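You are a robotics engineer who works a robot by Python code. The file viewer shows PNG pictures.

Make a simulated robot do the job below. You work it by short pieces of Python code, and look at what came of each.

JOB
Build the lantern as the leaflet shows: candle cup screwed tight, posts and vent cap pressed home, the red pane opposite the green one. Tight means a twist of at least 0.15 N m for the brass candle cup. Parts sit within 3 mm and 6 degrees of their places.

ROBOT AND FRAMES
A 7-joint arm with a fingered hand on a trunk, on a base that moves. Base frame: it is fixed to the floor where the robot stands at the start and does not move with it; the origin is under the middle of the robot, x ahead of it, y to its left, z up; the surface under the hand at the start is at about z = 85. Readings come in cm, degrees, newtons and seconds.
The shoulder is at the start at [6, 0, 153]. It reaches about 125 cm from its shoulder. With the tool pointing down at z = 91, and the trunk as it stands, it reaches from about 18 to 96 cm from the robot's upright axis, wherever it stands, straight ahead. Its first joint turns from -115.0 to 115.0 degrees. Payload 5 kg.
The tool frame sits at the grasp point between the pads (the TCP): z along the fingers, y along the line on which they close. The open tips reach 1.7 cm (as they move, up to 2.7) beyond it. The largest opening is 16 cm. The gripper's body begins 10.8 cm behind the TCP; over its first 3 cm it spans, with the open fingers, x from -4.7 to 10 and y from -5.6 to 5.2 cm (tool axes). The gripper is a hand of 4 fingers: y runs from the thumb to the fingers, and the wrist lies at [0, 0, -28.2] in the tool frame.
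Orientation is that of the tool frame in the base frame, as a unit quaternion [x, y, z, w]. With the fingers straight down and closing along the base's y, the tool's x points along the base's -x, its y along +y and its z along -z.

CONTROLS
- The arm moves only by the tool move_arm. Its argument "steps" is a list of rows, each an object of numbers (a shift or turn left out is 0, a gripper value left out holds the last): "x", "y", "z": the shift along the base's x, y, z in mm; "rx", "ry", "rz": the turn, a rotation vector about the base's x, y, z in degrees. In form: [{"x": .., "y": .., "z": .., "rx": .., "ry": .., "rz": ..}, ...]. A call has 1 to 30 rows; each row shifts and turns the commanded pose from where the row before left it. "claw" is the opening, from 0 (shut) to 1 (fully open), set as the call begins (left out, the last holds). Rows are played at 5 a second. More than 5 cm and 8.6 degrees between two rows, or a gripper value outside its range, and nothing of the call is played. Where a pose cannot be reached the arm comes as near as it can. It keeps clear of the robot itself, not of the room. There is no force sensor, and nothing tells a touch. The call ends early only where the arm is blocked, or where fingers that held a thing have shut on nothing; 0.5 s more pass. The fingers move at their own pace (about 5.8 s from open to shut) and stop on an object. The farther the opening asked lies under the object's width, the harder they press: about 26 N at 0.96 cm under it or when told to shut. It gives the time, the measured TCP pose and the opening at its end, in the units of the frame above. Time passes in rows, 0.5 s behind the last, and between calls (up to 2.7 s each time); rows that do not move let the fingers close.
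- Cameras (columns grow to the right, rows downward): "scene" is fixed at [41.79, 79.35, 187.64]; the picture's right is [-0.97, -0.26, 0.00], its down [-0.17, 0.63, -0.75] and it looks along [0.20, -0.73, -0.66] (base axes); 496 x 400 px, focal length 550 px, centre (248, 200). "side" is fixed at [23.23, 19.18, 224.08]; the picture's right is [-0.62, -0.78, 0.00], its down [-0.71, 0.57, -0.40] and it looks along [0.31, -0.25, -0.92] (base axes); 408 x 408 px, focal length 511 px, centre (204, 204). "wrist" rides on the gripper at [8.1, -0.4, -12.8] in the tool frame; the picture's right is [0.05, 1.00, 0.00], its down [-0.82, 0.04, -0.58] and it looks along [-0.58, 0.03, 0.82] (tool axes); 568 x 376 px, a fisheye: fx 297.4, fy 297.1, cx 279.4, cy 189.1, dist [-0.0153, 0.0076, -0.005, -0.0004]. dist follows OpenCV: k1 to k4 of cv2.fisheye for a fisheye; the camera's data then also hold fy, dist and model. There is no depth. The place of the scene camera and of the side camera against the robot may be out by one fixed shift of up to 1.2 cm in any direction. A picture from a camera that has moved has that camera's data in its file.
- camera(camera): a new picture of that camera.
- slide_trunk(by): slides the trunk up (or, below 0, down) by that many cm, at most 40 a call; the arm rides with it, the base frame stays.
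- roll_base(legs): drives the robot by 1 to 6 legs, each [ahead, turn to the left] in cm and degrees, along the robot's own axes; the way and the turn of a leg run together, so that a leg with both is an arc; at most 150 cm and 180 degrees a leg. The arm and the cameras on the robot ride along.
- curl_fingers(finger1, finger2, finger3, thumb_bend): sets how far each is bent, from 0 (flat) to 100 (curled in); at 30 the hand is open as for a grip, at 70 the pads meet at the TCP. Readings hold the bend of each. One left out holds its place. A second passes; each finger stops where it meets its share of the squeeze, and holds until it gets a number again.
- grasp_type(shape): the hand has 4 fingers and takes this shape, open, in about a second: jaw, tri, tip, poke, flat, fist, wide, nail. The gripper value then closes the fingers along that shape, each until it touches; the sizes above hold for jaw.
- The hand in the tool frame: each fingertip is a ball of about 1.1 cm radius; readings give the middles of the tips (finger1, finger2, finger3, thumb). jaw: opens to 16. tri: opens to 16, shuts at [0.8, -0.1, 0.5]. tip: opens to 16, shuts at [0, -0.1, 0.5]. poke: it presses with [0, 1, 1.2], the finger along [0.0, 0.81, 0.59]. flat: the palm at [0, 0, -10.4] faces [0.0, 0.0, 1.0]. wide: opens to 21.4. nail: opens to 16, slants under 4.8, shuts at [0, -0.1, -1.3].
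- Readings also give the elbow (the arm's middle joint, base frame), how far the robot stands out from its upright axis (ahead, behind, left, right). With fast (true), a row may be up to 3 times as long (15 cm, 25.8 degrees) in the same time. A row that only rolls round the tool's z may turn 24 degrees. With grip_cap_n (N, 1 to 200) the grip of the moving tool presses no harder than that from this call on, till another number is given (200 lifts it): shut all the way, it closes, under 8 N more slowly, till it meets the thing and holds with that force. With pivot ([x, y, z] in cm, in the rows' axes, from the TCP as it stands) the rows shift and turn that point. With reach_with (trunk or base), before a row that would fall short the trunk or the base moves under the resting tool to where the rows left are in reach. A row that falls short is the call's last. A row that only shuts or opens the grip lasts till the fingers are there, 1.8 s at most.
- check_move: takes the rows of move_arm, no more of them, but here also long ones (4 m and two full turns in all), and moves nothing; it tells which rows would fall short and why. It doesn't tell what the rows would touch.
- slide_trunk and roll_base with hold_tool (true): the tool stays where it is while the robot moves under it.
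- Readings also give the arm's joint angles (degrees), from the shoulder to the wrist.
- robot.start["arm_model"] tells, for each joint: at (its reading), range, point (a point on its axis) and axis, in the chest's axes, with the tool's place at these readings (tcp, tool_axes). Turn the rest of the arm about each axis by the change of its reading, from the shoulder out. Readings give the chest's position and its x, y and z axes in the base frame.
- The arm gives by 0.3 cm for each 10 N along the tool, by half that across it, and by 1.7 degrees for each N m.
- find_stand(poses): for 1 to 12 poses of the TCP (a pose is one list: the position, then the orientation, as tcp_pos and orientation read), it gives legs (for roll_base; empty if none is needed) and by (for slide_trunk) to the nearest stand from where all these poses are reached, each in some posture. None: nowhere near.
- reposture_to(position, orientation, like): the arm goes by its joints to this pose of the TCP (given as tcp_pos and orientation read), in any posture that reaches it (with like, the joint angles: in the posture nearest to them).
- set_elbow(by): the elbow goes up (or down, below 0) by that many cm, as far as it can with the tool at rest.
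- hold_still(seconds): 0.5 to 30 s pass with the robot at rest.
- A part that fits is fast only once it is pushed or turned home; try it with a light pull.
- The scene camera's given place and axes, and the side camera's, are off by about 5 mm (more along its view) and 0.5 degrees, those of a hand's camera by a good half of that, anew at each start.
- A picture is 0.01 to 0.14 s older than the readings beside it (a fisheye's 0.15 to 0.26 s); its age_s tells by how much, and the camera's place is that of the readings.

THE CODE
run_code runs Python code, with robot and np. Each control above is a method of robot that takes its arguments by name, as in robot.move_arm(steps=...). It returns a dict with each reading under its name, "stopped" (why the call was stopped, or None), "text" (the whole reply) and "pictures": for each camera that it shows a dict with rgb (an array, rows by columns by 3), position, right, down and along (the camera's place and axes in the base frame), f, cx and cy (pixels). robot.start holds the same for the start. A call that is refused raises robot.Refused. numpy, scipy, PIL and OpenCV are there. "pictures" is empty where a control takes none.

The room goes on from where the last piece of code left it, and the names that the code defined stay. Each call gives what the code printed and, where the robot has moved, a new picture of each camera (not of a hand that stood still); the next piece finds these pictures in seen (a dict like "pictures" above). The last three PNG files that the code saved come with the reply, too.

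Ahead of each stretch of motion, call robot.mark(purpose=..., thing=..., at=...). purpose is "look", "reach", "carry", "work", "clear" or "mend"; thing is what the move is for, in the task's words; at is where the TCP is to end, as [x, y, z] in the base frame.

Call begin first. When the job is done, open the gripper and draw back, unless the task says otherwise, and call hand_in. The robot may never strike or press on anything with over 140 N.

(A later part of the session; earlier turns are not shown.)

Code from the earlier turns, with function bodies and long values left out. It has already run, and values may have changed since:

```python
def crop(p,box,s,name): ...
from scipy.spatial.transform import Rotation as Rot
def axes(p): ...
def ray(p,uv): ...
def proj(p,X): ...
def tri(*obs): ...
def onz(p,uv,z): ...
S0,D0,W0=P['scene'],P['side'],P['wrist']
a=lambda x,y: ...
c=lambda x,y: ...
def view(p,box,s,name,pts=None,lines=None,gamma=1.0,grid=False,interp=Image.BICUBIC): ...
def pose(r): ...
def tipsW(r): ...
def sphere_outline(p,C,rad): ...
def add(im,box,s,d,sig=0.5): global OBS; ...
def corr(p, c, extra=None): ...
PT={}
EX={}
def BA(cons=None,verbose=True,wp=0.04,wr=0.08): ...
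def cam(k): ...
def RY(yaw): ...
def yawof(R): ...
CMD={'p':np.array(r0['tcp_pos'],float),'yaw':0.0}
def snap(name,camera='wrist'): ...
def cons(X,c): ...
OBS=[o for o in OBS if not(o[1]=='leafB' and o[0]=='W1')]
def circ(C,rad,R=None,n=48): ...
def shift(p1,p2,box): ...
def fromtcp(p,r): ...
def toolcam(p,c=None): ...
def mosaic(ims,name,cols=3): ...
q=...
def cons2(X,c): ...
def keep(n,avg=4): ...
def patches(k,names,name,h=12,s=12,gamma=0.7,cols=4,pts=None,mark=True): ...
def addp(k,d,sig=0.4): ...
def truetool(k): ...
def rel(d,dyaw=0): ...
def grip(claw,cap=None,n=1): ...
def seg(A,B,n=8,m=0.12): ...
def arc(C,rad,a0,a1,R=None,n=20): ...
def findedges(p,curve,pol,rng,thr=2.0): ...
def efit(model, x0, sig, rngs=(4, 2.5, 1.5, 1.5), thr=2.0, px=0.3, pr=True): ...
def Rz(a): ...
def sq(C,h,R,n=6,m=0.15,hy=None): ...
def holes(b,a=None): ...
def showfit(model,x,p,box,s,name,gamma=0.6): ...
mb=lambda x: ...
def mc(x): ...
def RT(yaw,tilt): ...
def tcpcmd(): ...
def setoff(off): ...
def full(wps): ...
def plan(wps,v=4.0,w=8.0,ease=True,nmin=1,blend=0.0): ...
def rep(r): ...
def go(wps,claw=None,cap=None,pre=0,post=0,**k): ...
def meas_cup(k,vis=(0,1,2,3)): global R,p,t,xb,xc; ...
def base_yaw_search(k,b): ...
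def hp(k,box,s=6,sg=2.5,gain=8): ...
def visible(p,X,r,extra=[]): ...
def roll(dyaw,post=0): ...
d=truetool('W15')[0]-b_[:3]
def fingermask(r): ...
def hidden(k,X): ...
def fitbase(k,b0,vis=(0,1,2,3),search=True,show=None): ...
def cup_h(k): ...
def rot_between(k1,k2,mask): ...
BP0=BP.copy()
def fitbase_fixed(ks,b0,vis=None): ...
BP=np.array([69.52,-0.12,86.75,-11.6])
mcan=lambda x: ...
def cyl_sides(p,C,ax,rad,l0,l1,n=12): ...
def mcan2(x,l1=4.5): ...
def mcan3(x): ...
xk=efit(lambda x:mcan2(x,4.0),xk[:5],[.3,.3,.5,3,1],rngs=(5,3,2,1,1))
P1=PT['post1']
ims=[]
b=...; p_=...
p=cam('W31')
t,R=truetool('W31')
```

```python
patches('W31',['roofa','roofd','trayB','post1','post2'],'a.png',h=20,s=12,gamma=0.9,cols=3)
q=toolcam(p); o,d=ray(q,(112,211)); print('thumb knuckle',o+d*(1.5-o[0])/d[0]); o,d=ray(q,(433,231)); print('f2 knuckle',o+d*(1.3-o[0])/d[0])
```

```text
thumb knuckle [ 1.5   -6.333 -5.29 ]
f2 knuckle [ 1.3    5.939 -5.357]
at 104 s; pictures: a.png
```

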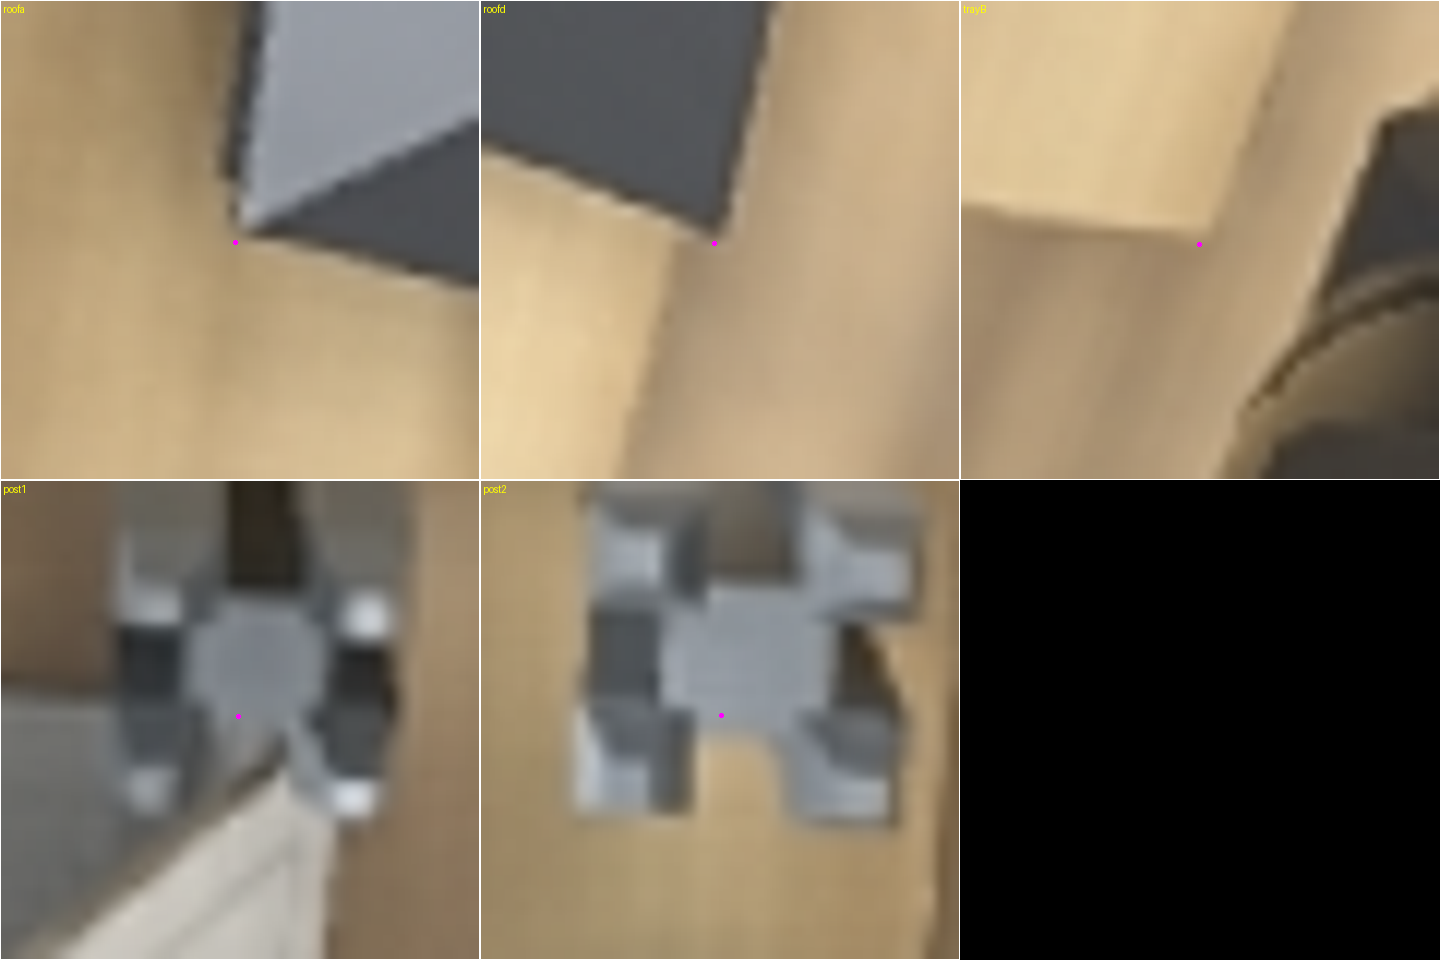

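```python
addp('W31',{'roofa':(238,235),'roofd':(723,243),'trayB':(1210,233),'post1':(255,704),'post2':(750,680)})
BA(cons2,wp=0.1,wr=0.1,verbose=False); print(EX['W31'],[PT['post%d'%i] for i in (1,2,3,4)],PT['trayA'])
p=cam('W31'); t,R=truetool('W31'); print(R.inv().apply(PT['post1']-t))
PW=0.70
def post_edges(p,C,Rc,l0,l1,n=14,w=None):
    # silhouette edges of a square post; C top centre, Rc z axis pointing down the post
    w=PW if w is None else w
    o=Rc.inv().apply(p['position']-C)[:2]; K=np.array([[w,w],[w,-w],[-w,w],[-w,-w]]); d=K-o; a=np.arctan2(d[:,0]*o[1]-d[:,1]*o[0],-(d@o))
    return [seg(C+Rc.apply([*K[i],l0]),C+Rc.apply([*K[i],l1]),n,0) for i in (a.argmin(),a.argmax())]
for i in (1,2,3,4):
    ks={1:['W1','W31','S0','S25'],2:['W1','W25','S0','W26'],3:['W1','W25','S0','W26'],4:['W1','W25','S0','W26']}[i]; cs=[cam(k) for k in ks if k!='W26']
    def m(x): return [(q,c,0) for q in cs for c in post_edges(q,np.r_[x[:2],99.5],RT(x[2],x[3:5]),1.2,11.5,w=x[5])]
    x=efit(m,list(PT['post%d'%i][:2])+[69.9,0,0,0.7],[.2,.2,1,.5,.5,.05],rngs=(2,1.5,1,1))
```

```text
cost 37.08121127882692 241
scene [-0.144 -0.36  -0.293 -0.217 -0.318  0.12 ] [0.516 0.502 0.476 0.195 0.204 0.161]
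side [ 0.73  -0.231  1.072 -0.067  0.246  0.199] [0.585 0.565 0.387 0.224 0.232 0.14 ]
wrist [ 0.096 -0.071 -0.114  0.172  0.015 -0.297] [0.068 0.063 0.099 0.125 0.127 0.134]
[-0.029  0.035  0.033 -0.012 -0.014 -0.012] [array([ 79.185, -24.319,  99.593]), array([ 77.272, -29.482,  99.605]), array([ 75.405, -34.575,  99.59 ]), array([ 73.534, -39.729,  99.591])] [ 85.571 -21.273  85.573]
[0.223 0.302 1.906]
fit [ 79.156 -24.318  70.483   0.059  -0.136   0.704] sd [0.017 0.03  0.992 0.112 0.249 0.005] n 83 medpx 0.25
fit [ 76.948 -29.543  69.932   0.401  -0.37    0.69 ] sd [0.046 0.023 0.991 0.352 0.325 0.004] n 58 medpx 0.15
fit [ 75.217 -34.482  69.664  -0.441   0.292   0.613] sd [0.069 0.017 1.028 0.409 0.254 0.005] n 68 medpx 0.21
fit [ 73.26  -39.665  68.899   0.791  -0.125   0.674] sd [0.067 0.014 1.799 0.442 0.155 0.013] n 77 medpx 0.22
at 104 s; pictures: none, as the robot has not moved
```

```python
def toolrel(d,dyaw=0):
    v=RY(CMD['yaw']).apply([d[0],d[1],0]); return rel((v[0],v[1],-d[2]),dyaw)
robot.mark(purpose='reach',thing='post',at=[79.2,-24.3,95.6])
r=go([toolrel((0.2,0.38,1.5)),toolrel((0.22,0.40,5.9))],claw=0.19,v=2,blend=1,post=2)
p=keep(32); t,R=truetool('W32')
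def postmodel(p,C,Rc,spans=((1.0,2.8),(7,11))):
    L=[(p,c,0) for l0,l1 in spans for c in post_edges(p,C,Rc,l0,l1)]
    return L
def postwire(C,Rc,L=13.75):
    W=sq(C+Rc.apply([0,0,0.5]),PW,Rc,2,0)+sq(C+Rc.apply([0,0,L]),PW,Rc,2,0)
    for i in (1,-1):
        for j in (1,-1): W+=sq(C+Rc.apply([i*.5,j*.5,0]),0.11,Rc,2,0)
    return W+[seg(C+Rc.apply([PW,j*PW,0.5]),C+Rc.apply([PW,j*PW,L]),10,0) for j in (1,-1)]
view(p,(220,80,340,250),7,'a.png',grid=10,gamma=0.8,lines=postwire(t+R.apply([0,-0.1,-4]),R))
view(p,(220,80,340,250),7,'b.png',grid=10,gamma=0.8)
```

```text
t=106.3 tcp [ 78.99 -24.27  95.48] err [ 0.202 -0.015 -0.12 ] yawcmd 69.90 roterr [-0.094 -0.066 -0.104] gap 3.02 stopped None
   tips [[3.01, 12.2, -1.21], [0.0, 2.48, 0.66], [-3.03, 12.51, -1.53], [0.06, -2.76, 0.39]] j [37.0, 81.2, 30.6, 72.6, -51.1, 39.9, -148.0]
stated-cam minus tcp-cam [-0.185  0.018  0.1  ]
at 106 s; pictures: scene, wrist, side, a.png, b.png
```

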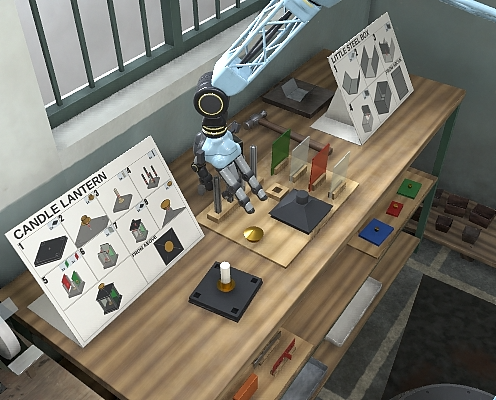

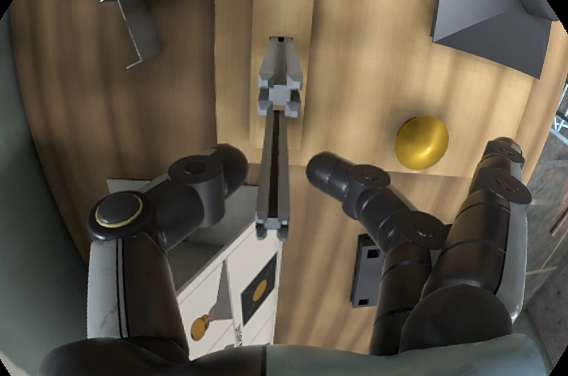

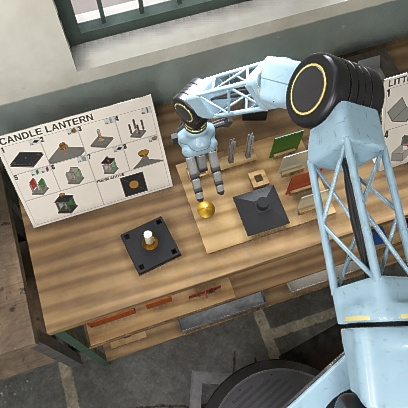

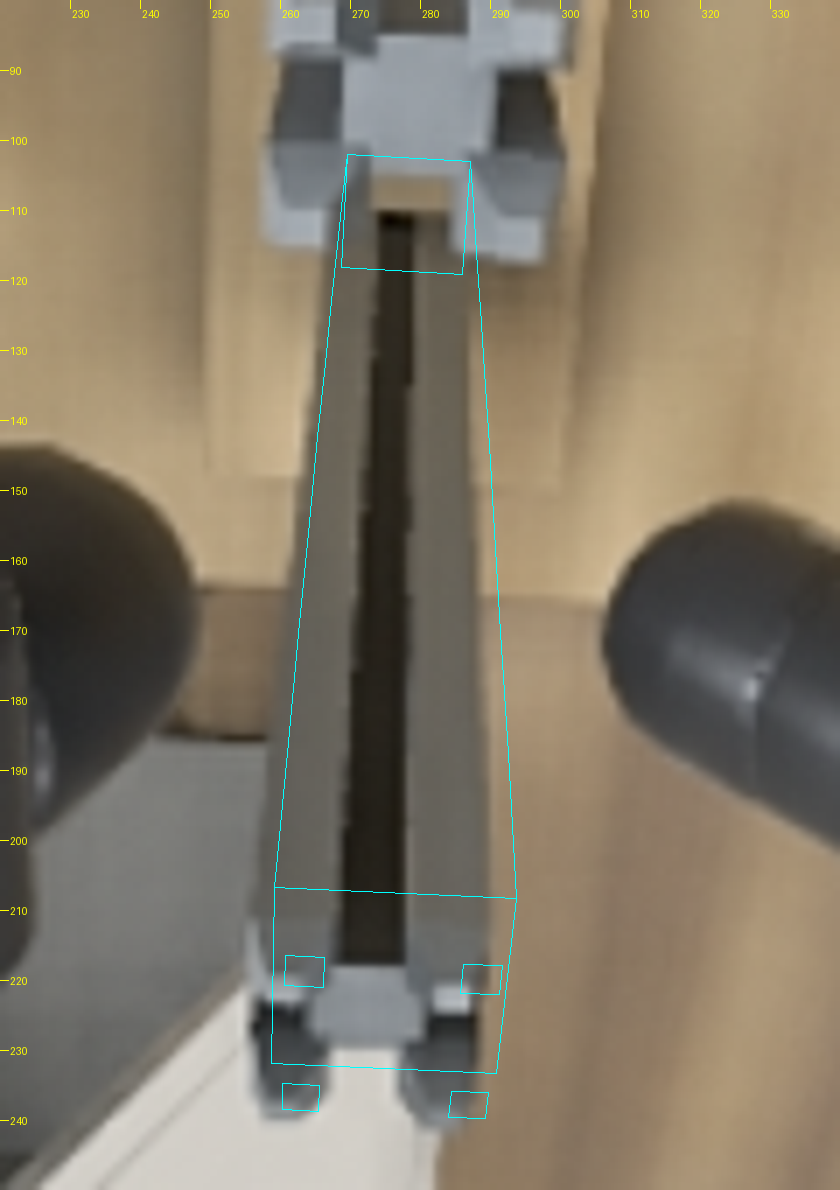

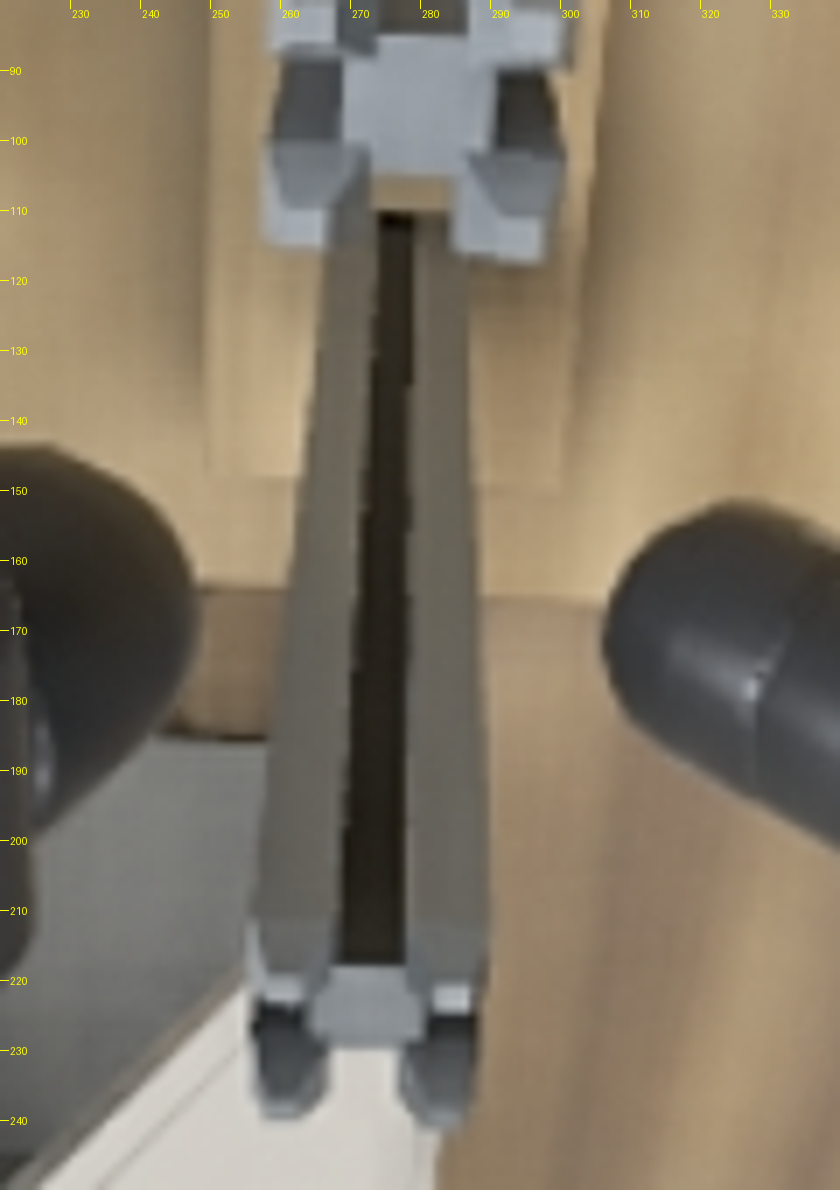

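```python
q=toolcam(p)
def ontz(uv,z,q=None):
    o,d=ray(q or toolcam(W0),uv); return o+d*(z-o[2])/d[2]
for z in (-3.9,-4.0,-4.1,-4.2): A=ontz((271.4,230.4),z);B=ontz((278.3,99.1),z); print(z,A,B,np.linalg.norm(A-B))
def postpose(x): return t+R.apply(x[:3]), R*Rot.from_rotvec(np.radians([x[3],x[4],0]))*Rz(x[5])
def mpost(x,spans=((1.0,2.6),(6.8,10))):
    C,Rc=postpose(x); L=[(p,c,0) for l0,l1 in spans for c in post_edges(p,C,Rc,l0,l1,w=x[6])]
    for s_ in (1,-1): L.append((p,seg(C+Rc.apply([s_*x[7],-.17,x[8]]),C+Rc.apply([s_*x[7],.17,x[8]]),6,0.05),0))
    return L
xp=efit(mpost,[-0.04,-0.22,-4.05,0,0,0,0.7,0.34,0.35],[.01,.2,.01,1,.01,2,.03,.05,.2],rngs=(3,2,1,1))
showfit(mpost,xp,p,(220,80,340,250),7,'a.png',0.8)
```

```text
-3.9 [-0.203 -0.263 -3.9  ] [ 5.34  -0.285 -3.9  ] 5.542801836541723
-4.0 [-0.109 -0.264 -4.   ] [ 5.372 -0.286 -4.   ] 5.481228287551516
-4.1 [-0.016 -0.266 -4.1  ] [ 5.404 -0.287 -4.1  ] 5.4196547385613085
-4.2 [ 0.078 -0.267 -4.2  ] [ 5.436 -0.288 -4.2  ] 5.358081189571101
fit [-0.04  -0.217 -4.05  -0.096 -0.    -1.192  0.698  0.335  0.363] sd [0.01  0.021 0.01  0.047 0.01  1.878 0.002 0.005 0.016] n 67 medpx 0.11
at 106 s; pictures: a.png
```

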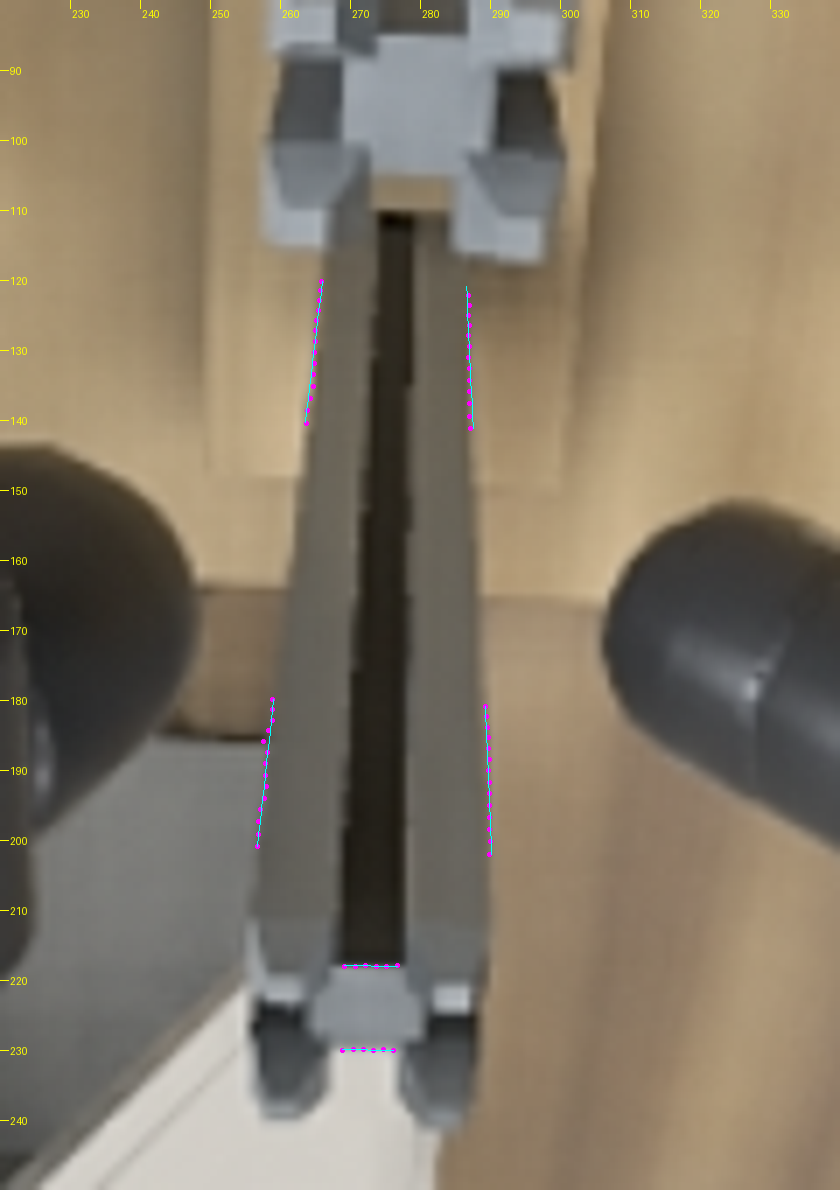

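```python
r=go(toolrel((-0.05,-0.1,0)),claw=0,cap=16,post=5)
p=keep(33); t,R=truetool('W33')
xp=efit(mpost,[0,-0.15,-4.05,0,0,0,0.698,0.335,0.363],[.2,.2,.01,1,.01,1,.001,.001,.001],rngs=(3,2,1,1))
showfit(mpost,xp,p,(220,80,340,250),7,'a.png',0.8)
```

```text
t=108.0 tcp [ 78.99 -24.14  95.63] err [0.091 0.103 0.03 ] yawcmd 69.90 roterr [-0.094 -0.066 -0.104] gap 1.12 stopped None
   tips [[2.98, 11.05, -0.4], [-0.05, 1.35, 0.66], [-3.04, 11.37, -0.63], [0.04, -1.76, 0.27]] j [36.9, 81.3, 30.7, 72.4, -51.1, 40.0, -148.0]
stated-cam minus tcp-cam [ 0.105 -0.102 -0.1  ]
fit [-0.048  0.025 -4.054  1.027  0.    -0.063  0.708  0.336  0.363] sd [0.017 0.012 0.011 0.052 0.01  0.989 0.003 0.001 0.001] n 65 medpx 0.15
at 108 s; pictures: scene, wrist, side, a.png
```

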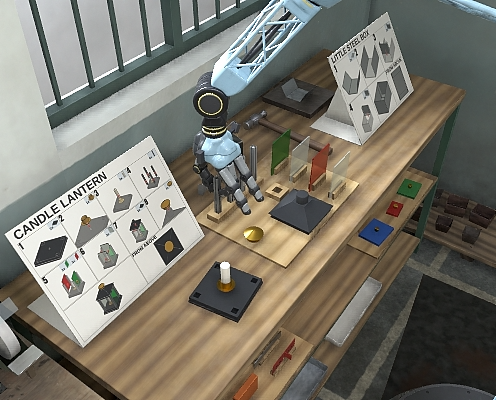

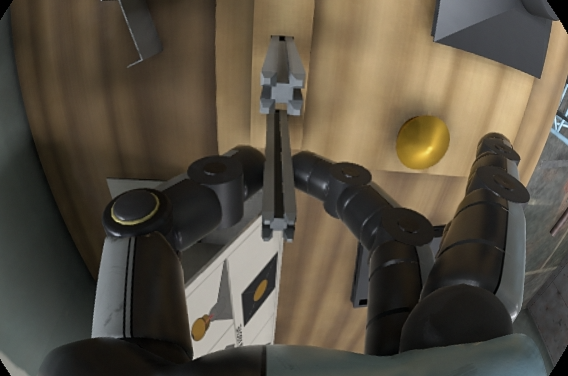

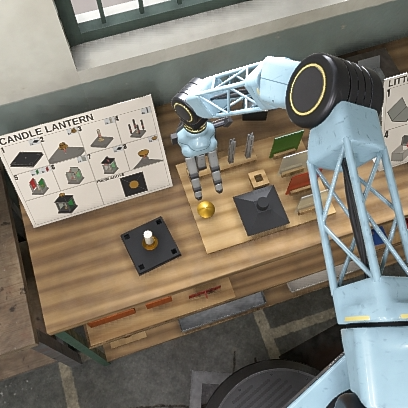

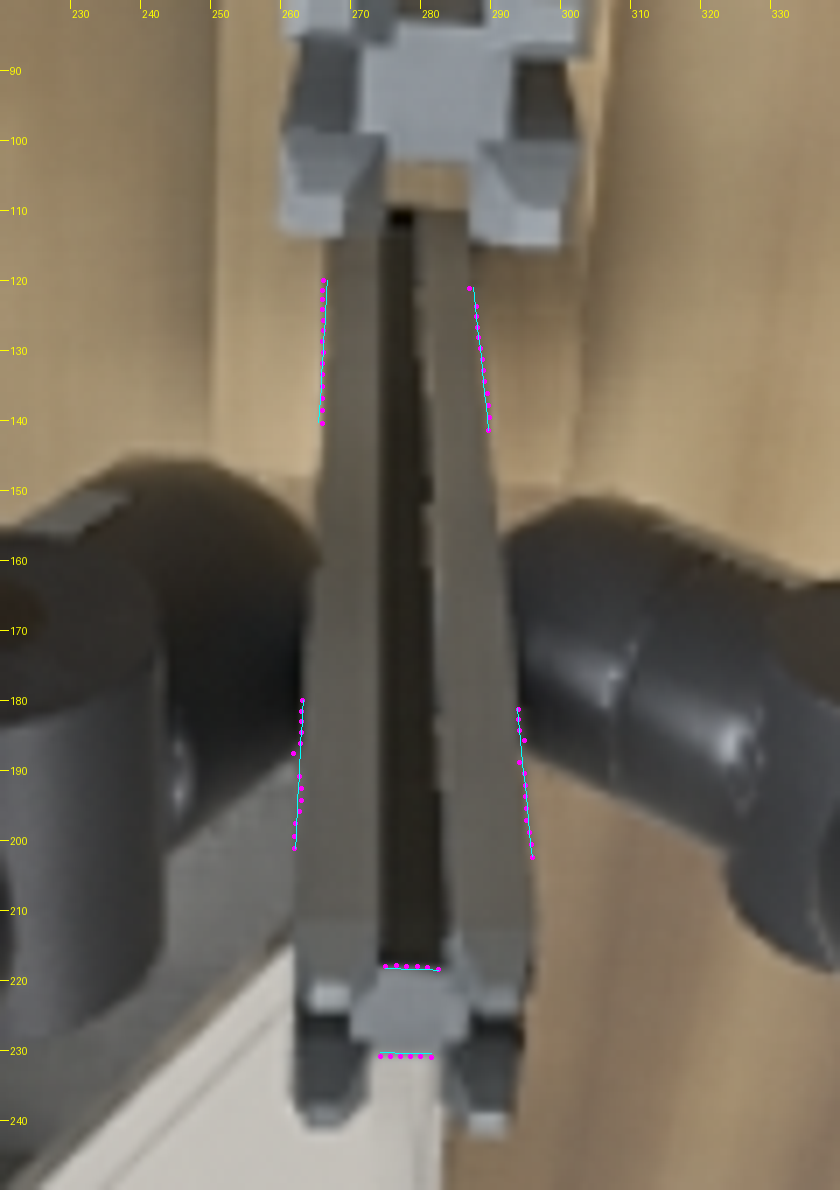

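```python
H=holes(BP); print(H)
def carry_post(i,via):
    h=holes(BP)[i]; robot.mark(purpose='carry',thing='post',at=[h[0],h[1],95.3])
    return go([rel((0,0,6.5))]+via+[(h[0],h[1]+0.3,102,BP[3]),(h[0],h[1]+0.3,97.8,BP[3])],blend=2.5,v=3,post=3)
r=carry_post(1,[])
p=keep(34); t,R=truetool('W34')
b=fitbase('W34',BP,vis=(0,2,3))
xp=efit(lambda x:mpost(x,((1,2.6),(6.8,12))),xp,[.2,.2,.01,2,.01,1,.001,.001,.001],rngs=(6,4,2,1,1))
C,Rc=postpose(xp)
view(p,(200,60,360,250),6.5,'a.png',grid=10,gamma=0.6,lines=postwire(C,Rc)+[c for h in holes(b) for c in sq(h,.725,Rz(b[3]),2,0)])
view(p,(245,85,315,140),14,'b.png',grid=10,gamma=0.6)
view(cam('S34'),(160,215,260,325),10,'c.png',grid=10,gamma=0.7,lines=postwire(C-b[:3]+BP[:3],Rc)[:8])
```

```text
[array([73.412, -6.023, 86.75 ]), array([75.423,  3.772, 86.75 ]), array([65.628,  5.783, 86.75 ]), array([63.617, -4.012, 86.75 ])]
t=113.0 tcp [75.43  4.01 97.72] err [ 0.007 -0.062 -0.08 ] yawcmd -11.60 roterr [-0.354 -0.079  0.122] gap 1.13 stopped None
   tips [[2.99, 10.21, 0.15], [-0.05, 1.35, 0.66], [-3.0, 10.02, 0.33], [0.04, -1.76, 0.27]] j [5.4, 69.8, 11.2, 88.8, -26.1, 23.9, -55.9]
stated-cam minus tcp-cam [0.042 0.123 0.118]
holes used [0, 2, 3] fit [ 69.287  -0.173  86.998 -10.863] sd [0.119 0.114 0.192 1.029] n 24 medpx 0.12
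fit [-0.067  0.18  -4.054  2.526 -0.    -0.706  0.708  0.336  0.363] sd [0.01  0.005 0.01  0.045 0.01  0.319 0.001 0.001 0.001] n 60 medpx 0.08
at 113 s; pictures: scene, wrist, side, a.png, b.png, c.png
```

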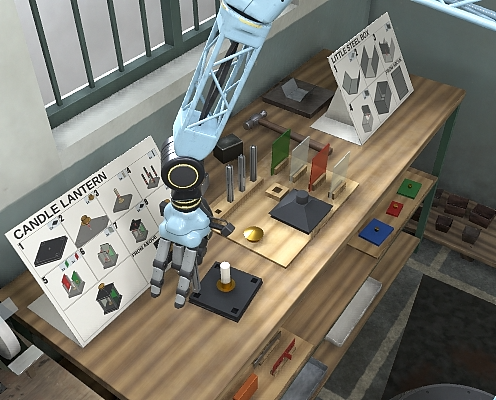

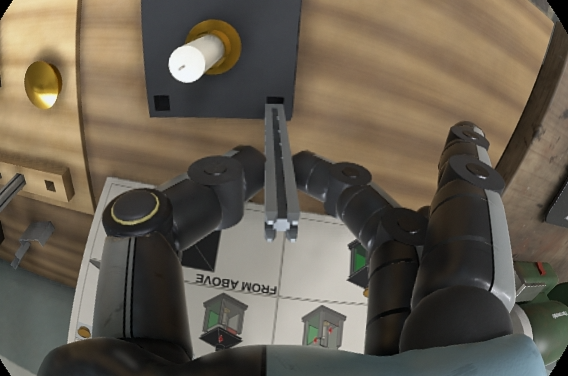

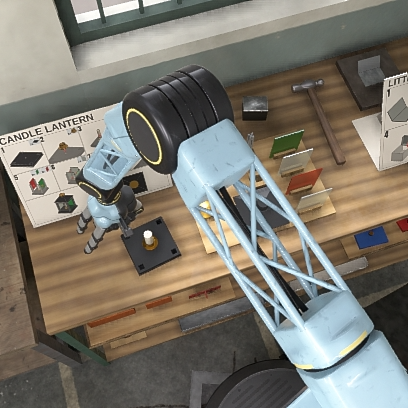

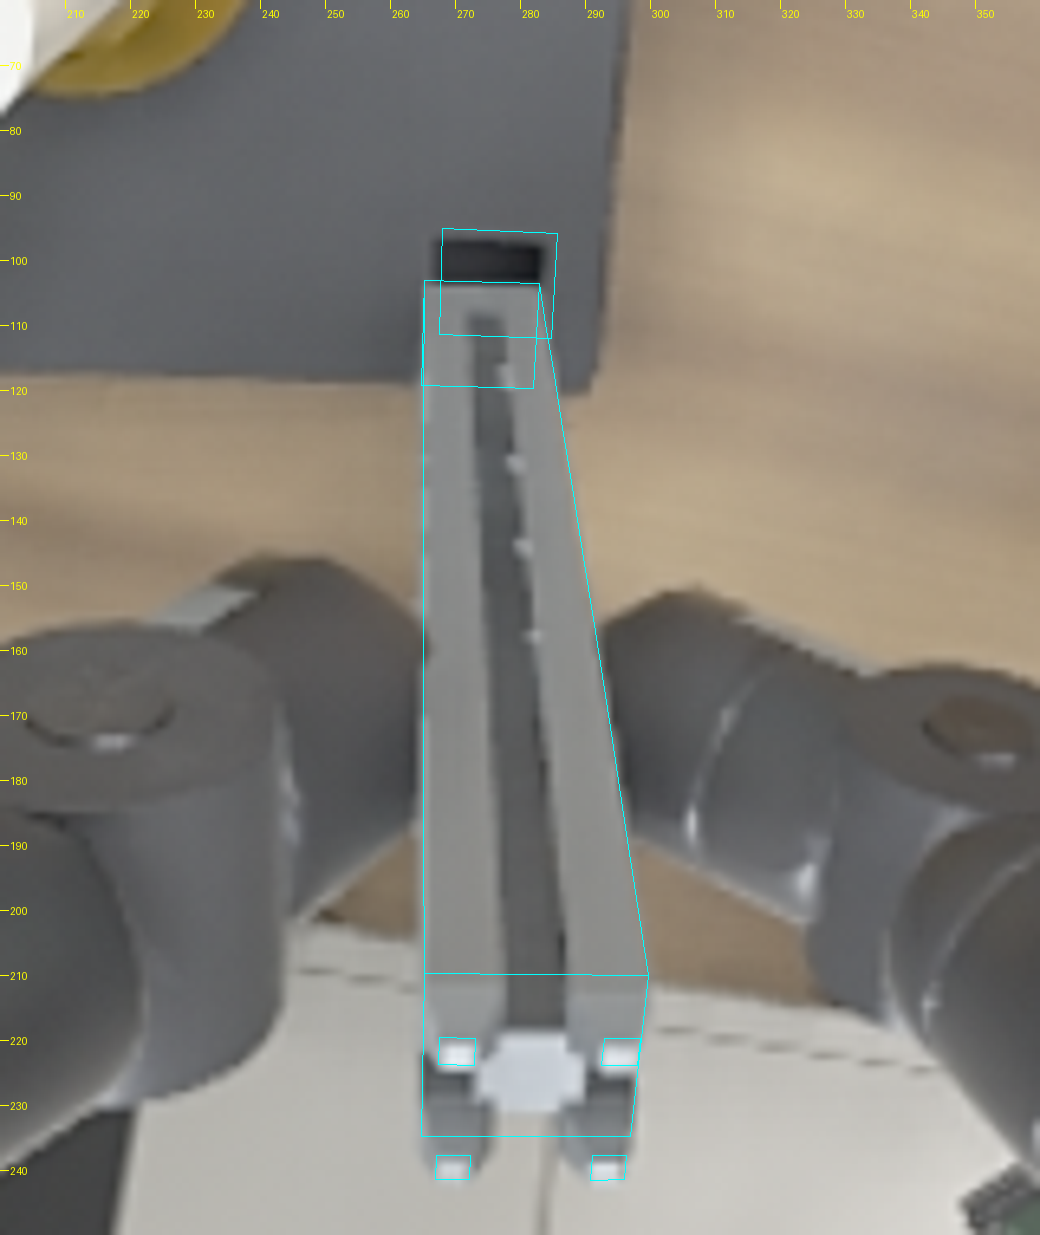

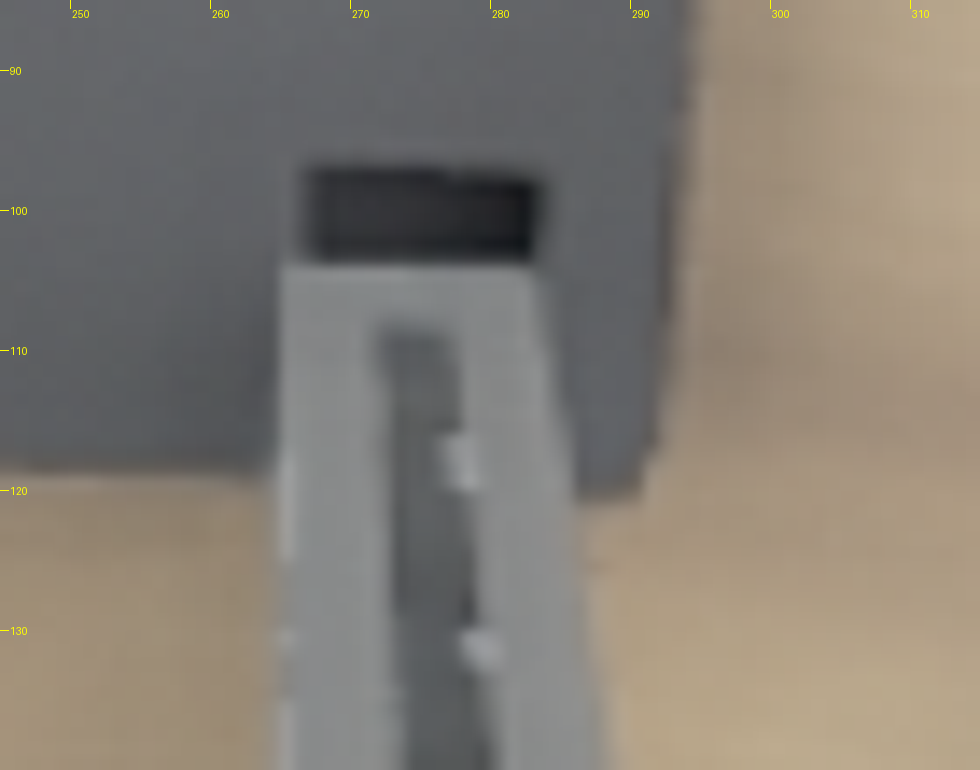

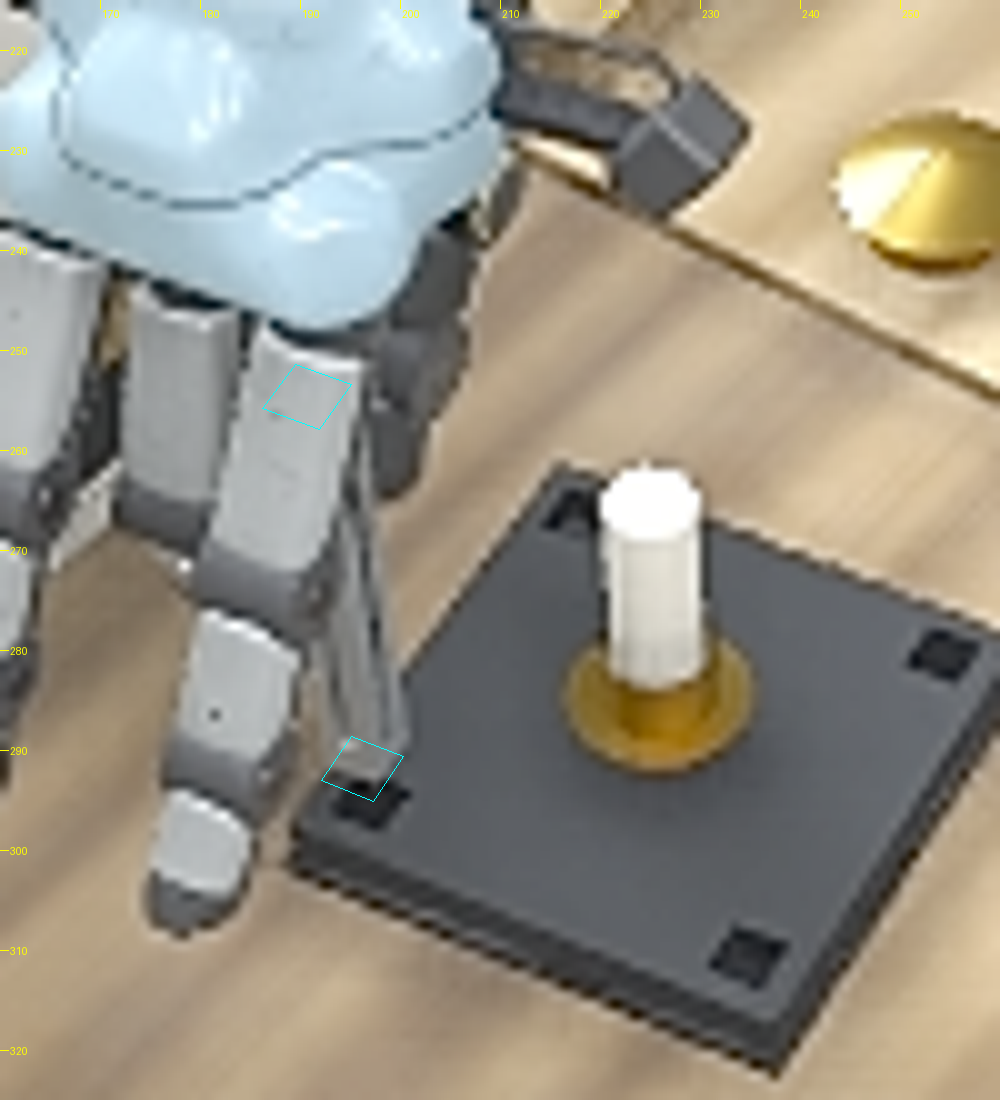

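```python
for k,bb in [('W28',BP),('W23',BP0),('W7',BP0),('W22',BP0)]:
    b=fitbase(k,bb); p_=cam(k); o=Rz(-b[3]).apply(p_['position']-b[:3]); nrm=[(1,0),(0,1),(-1,0),(0,-1)]
    far=[i for i in range(4) if (6.2-o[:2]@nrm[i])/o[2]>0.3]
    def m(x):
        L=[]
        for i in far:
            c=sq(b[:3],x[0],Rz(b[3]),24,0.03)[i]; v=~hidden(k,sq(b[:3],6.2,Rz(b[3]),24,0.03)[i])
            if v.sum()>2: L.append((p_,c[v],0))
        return L
    try: efit(m,[6.2],[.3],rngs=(3,2,1))
    except Exception as e: print(e)
```

```text
holes used [0, 2, 3] fit [ 69.647  -0.224  86.611 -11.617] sd [0.006 0.005 0.017 0.042] n 72 medpx 0.12
fit [6.398] sd [0.007] n 18 medpx 0.01
holes used [1, 2, 3] fit [ 70.067  -0.04   86.808 -10.149] sd [0.005 0.005 0.01  0.035] n 72 medpx 0.13
fit [6.385] sd [0.005] n 29 medpx 0.13
holes used [0, 1, 2, 3] fit [ 70.105  -0.072  86.502 -10.097] sd [0.005 0.006 0.01  0.034] n 84 medpx 0.12
fit [6.384] sd [0.006] n 27 medpx 0.12
holes used [0, 2, 3] fit [ 69.974  -0.01   86.722 -10.137] sd [0.006 0.006 0.011 0.04 ] n 64 medpx 0.13
fit [6.388] sd [0.006] n 27 medpx 0.12
at 113 s; pictures: none, as the robot has not moved
```

```python
PLACED=[]
def occl(p,X,caps):
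    o=p['position']; D=X-o; L=np.linalg.norm(D,axis=1); D=D/L[:,None]; h=np.zeros(len(X),bool)
    for A,B,rad in caps:
        for s in np.linspace(0,1,max(2,int(np.linalg.norm(B-A)/0.5))):
            C=A+(B-A)*s-o; a=D@C; h|=(np.linalg.norm(C-a[:,None]*D,axis=1)<rad)&(a<L+0.3)
    return h
def fitbase2(k,b0=None,occ=[],show=None,box=(100,0,460,240),rngs=(4,3,2,1.2,1),sig=(.2,.2,.15,.3)):
    b0=np.array(BP if b0 is None else b0,float); p=cam(k); wrist=k[0]=='W'
    o=Rz(-b0[3]).apply(p['position']-b0[:3]); nrm=[(1,0),(0,1),(-1,0),(0,-1)]
    far=[i for i in range(4) if (6.39-o[:2]@nrm[i])/o[2]>0.28]; az=np.degrees(np.arctan2(o[1],o[0]))
    def curves(x):
        L=[c for i in range(4) if i not in PLACED for c in sq(holes(x)[i],0.725,Rz(x[3]))]
        L+=[sq(x[:3],6.39,Rz(x[3]),30,0.02)[i] for i in far]
        return L+[arc(x[:3]+[0,0,1.235],2.2,az-100,az+100,Rz(x[3]),24)]
    caps=[(b0[:3]+[0,0,2.8],b0[:3]+[0,0,8],1.3)]+[(holes(b0)[i],holes(b0)[i]+[0,0,12.5],1.15) for i in PLACED]+list(occ)
    V=[~(occl(p,c,caps)|(hidden(k,c) if wrist else False)) for c in curves(b0)]
    m=lambda x:[(p,c[v],0) for c,v in zip(curves(x),V) if v.sum()>=3]
    print('base',end=' '); b=efit(m,b0,sig,rngs=rngs)
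    if show: showfit(m,b,p,box,4,show)
    return b
def heldcap(x):
    C,Rc=postpose(x); return [(C,C+Rc.apply([0,0,13.0]),0.85)]
PL=13.7
def mpost2(x):
    L=mpost(x,((1,2.6),(6.8,12.5))); C,Rc=postpose(x)
    return L+[(p,seg(C+Rc.apply([.7,-.6,x[9]]),C+Rc.apply([.7,.6,x[9]]),10,0.05),0)]
p=cam('W34'); t,R=truetool('W34')
b=fitbase2('W34',occ=heldcap(xp),show='a.png')
bs=fitbase2('S34',occ=heldcap(xp)+[(t+R.apply([3,10,0]),t+R.apply([3,5,-9]),1.6)],rngs=(2,1,1),sig=(.2,.2,.001,.3))
xp=efit(mpost2,list(xp[:9])+[13.7],[.2,.2,.01,2,.01,1,.001,.001,.001,0.3],rngs=(3,2,1,1))
C,Rc=postpose(xp); foot=C+Rc.apply([0,0,xp[9]]); print('foot-hole',foot-holes(b)[1],'in tool',R.inv().apply(foot-holes(b)[1]),'axis',np.degrees(Rc.apply([0,0,1])[:2]),'yaw',yawof(Rc)-b[3])
ps=cam('S34'); d=bs[:3]-b[:3]
def ms(x):
    R2=Rc*Rot.from_rotvec(np.radians([0,x[0],0])); C2=C+d+Rc.apply([0,0,4.5])-R2.apply([0,0,4.5])
    e=post_edges(ps,C2,R2,9.5,13.3); return [(ps,c,0) for c in e]
xs=efit(ms,[0],[2],rngs=(1.5,1)); showfit(ms,xs,ps,(180,255,220,305),20,'b.png')
```

```text
base fit [ 69.417  -0.228  86.763 -11.634] sd [0.006 0.008 0.019 0.058] n 112 medpx 0.13
base fit [ 69.596  -0.18   86.75  -11.702] sd [0.01  0.011 0.001 0.098] n 150 medpx 0.12
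fit [-0.069  0.183 -4.055  2.539 -0.    -0.917  0.708  0.336  0.363 13.61 ] sd [0.01  0.005 0.01  0.041 0.01  0.299 0.001 0.001 0.001 0.034] n 70 medpx 0.08
foot-hole [ 0.107 -0.111  1.417] in tool [-0.131 -0.093 -1.417] axis [-0.416 -2.758] yaw 1.01492616932601
fit [1.048] sd [0.2] n 15 medpx 0.14
at 113 s; pictures: a.png, b.png
```

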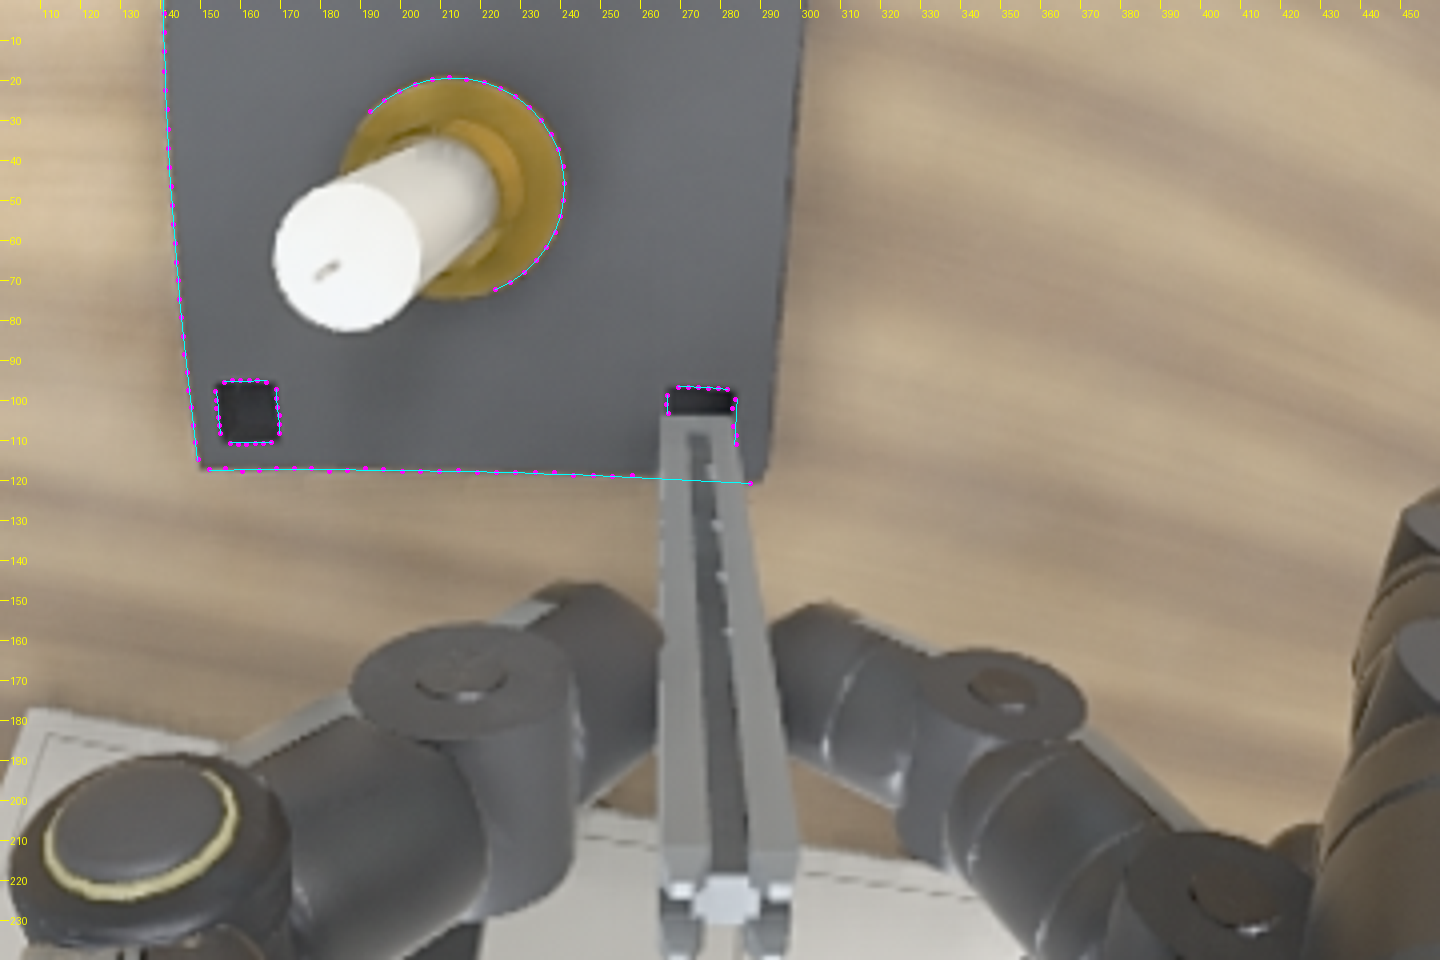

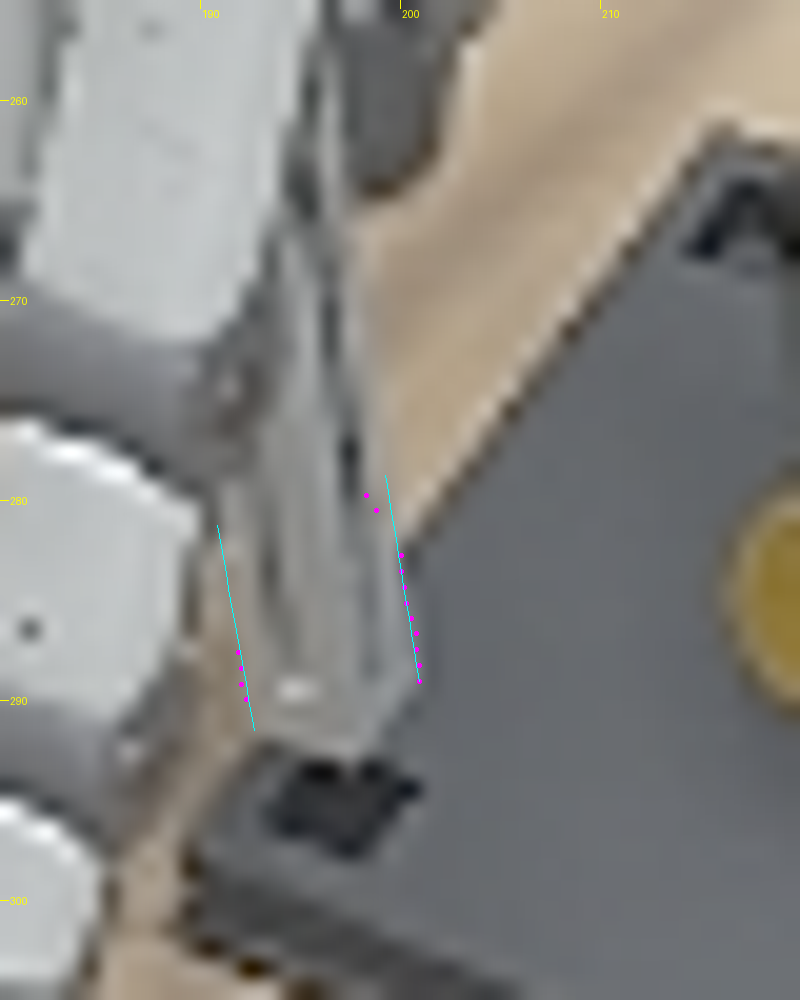

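```python
def meas_post(k,i,x0,zfree=0.01,foot=True,show=None):
    global p,t,R,xp,b,C,Rc
    p=cam(k); t,R=truetool(k); x0=np.r_[x0[:6],0.705,0.336,0.363,13.15]
    m=mpost2 if foot else (lambda x:mpost(x,((1,2.6),(7.5,11.8))))
    print('post',end=' '); xp=efit(m,x0,[.2,.3,zfree,2,2 if foot else 0.01,1,.001,.001,.001,0.001],rngs=(6,4,2,1,1))
    b=fitbase2(k,occ=heldcap(xp))
    C,Rc=postpose(xp); f=C+Rc.apply([0,0,13.75])-holes(b)[i]; tp=C-holes(b)[i]
    print('foot-hole',f,'top-hole',tp,'axis',np.degrees(Rc.apply([0,0,1])[:2]),'yaw %.2f'%((yawof(Rc)-b[3]+45)%90-45),'tcp-hole',t-holes(b)[i])
    if show: view(p,(200,60,360,250),5.5,show,grid=10,gamma=0.6,lines=postwire(C,Rc,13.15)+[c for h in holes(b) for c in sq(h,.725,Rz(b[3]),2,0)])
    return f
def level_about_foot():
    setoff(R.inv().apply(C+Rc.apply([0,0,13.75])-t))
    a=RY(CMD['yaw']).inv().apply(Rc.apply([0,0,1])); return list(CMD['tilt']+np.degrees([a[1],-a[0]]))
f=meas_post('W34',1,xp)
tl=level_about_foot(); print(tl)
r=go(rel((-f[0],-f[1],-f[2]+0.15),-0.5)+tl,v=0.5,w=1.2,post=2)
keep(35); f=meas_post('W35',1,xp,show='a.png')
view(cam('S35'),(180,255,220,305),20,'b.png',gamma=0.6)
```

```text
post fit [-0.068  0.184 -4.057  2.639  0.689 -1.067  0.705  0.336  0.363 13.15 ] sd [0.011 0.005 0.01  0.045 0.052 0.303 0.001 0.001 0.001 0.001] n 69 medpx 0.14
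base fit [ 69.417  -0.226  86.763 -11.642] sd [0.006 0.009 0.02  0.059] n 109 medpx 0.13
foot-hole [-0.062 -0.107  1.281] top-hole [ 0.205  0.546 15.013] axis [-1.111 -2.718] yaw 1.19 tcp-hole [ 0.108  0.359 10.956]
[np.float64(-2.8860080595206368), np.float64(-0.5419908120575573)]
t=114.5 tcp [75.5   3.61 96.63] err [ 0.203 -0.11  -0.05 ] yawcmd -12.10 roterr [-0.181 -0.047 -0.305] gap 1.13 stopped None
   tips [[2.99, 10.21, 0.15], [-0.05, 1.35, 0.66], [-3.0, 10.02, 0.33], [0.04, -1.76, 0.27]] j [8.1, 70.8, 12.9, 89.2, -25.9, 21.4, -57.3]
stated-cam minus tcp-cam [-0.158  0.096  0.066]
post fit [-0.072  0.187 -4.059  2.642  0.734 -1.16   0.705  0.336  0.363 13.15 ] sd [0.011 0.004 0.01  0.045 0.051 0.28  0.001 0.001 0.001 0.001] n 75 medpx 0.13
base fit [ 69.633  -0.212  86.664 -11.635] sd [0.006 0.008 0.018 0.054] n 108 medpx 0.12
foot-hole [-0.034 -0.075  0.281] top-hole [-0.013 -0.088 14.031] axis [-0.087  0.055] yaw 0.38 tcp-hole [-0.038 -0.079  9.967]
at 115 s; pictures: scene, wrist, side, a.png, b.png
```

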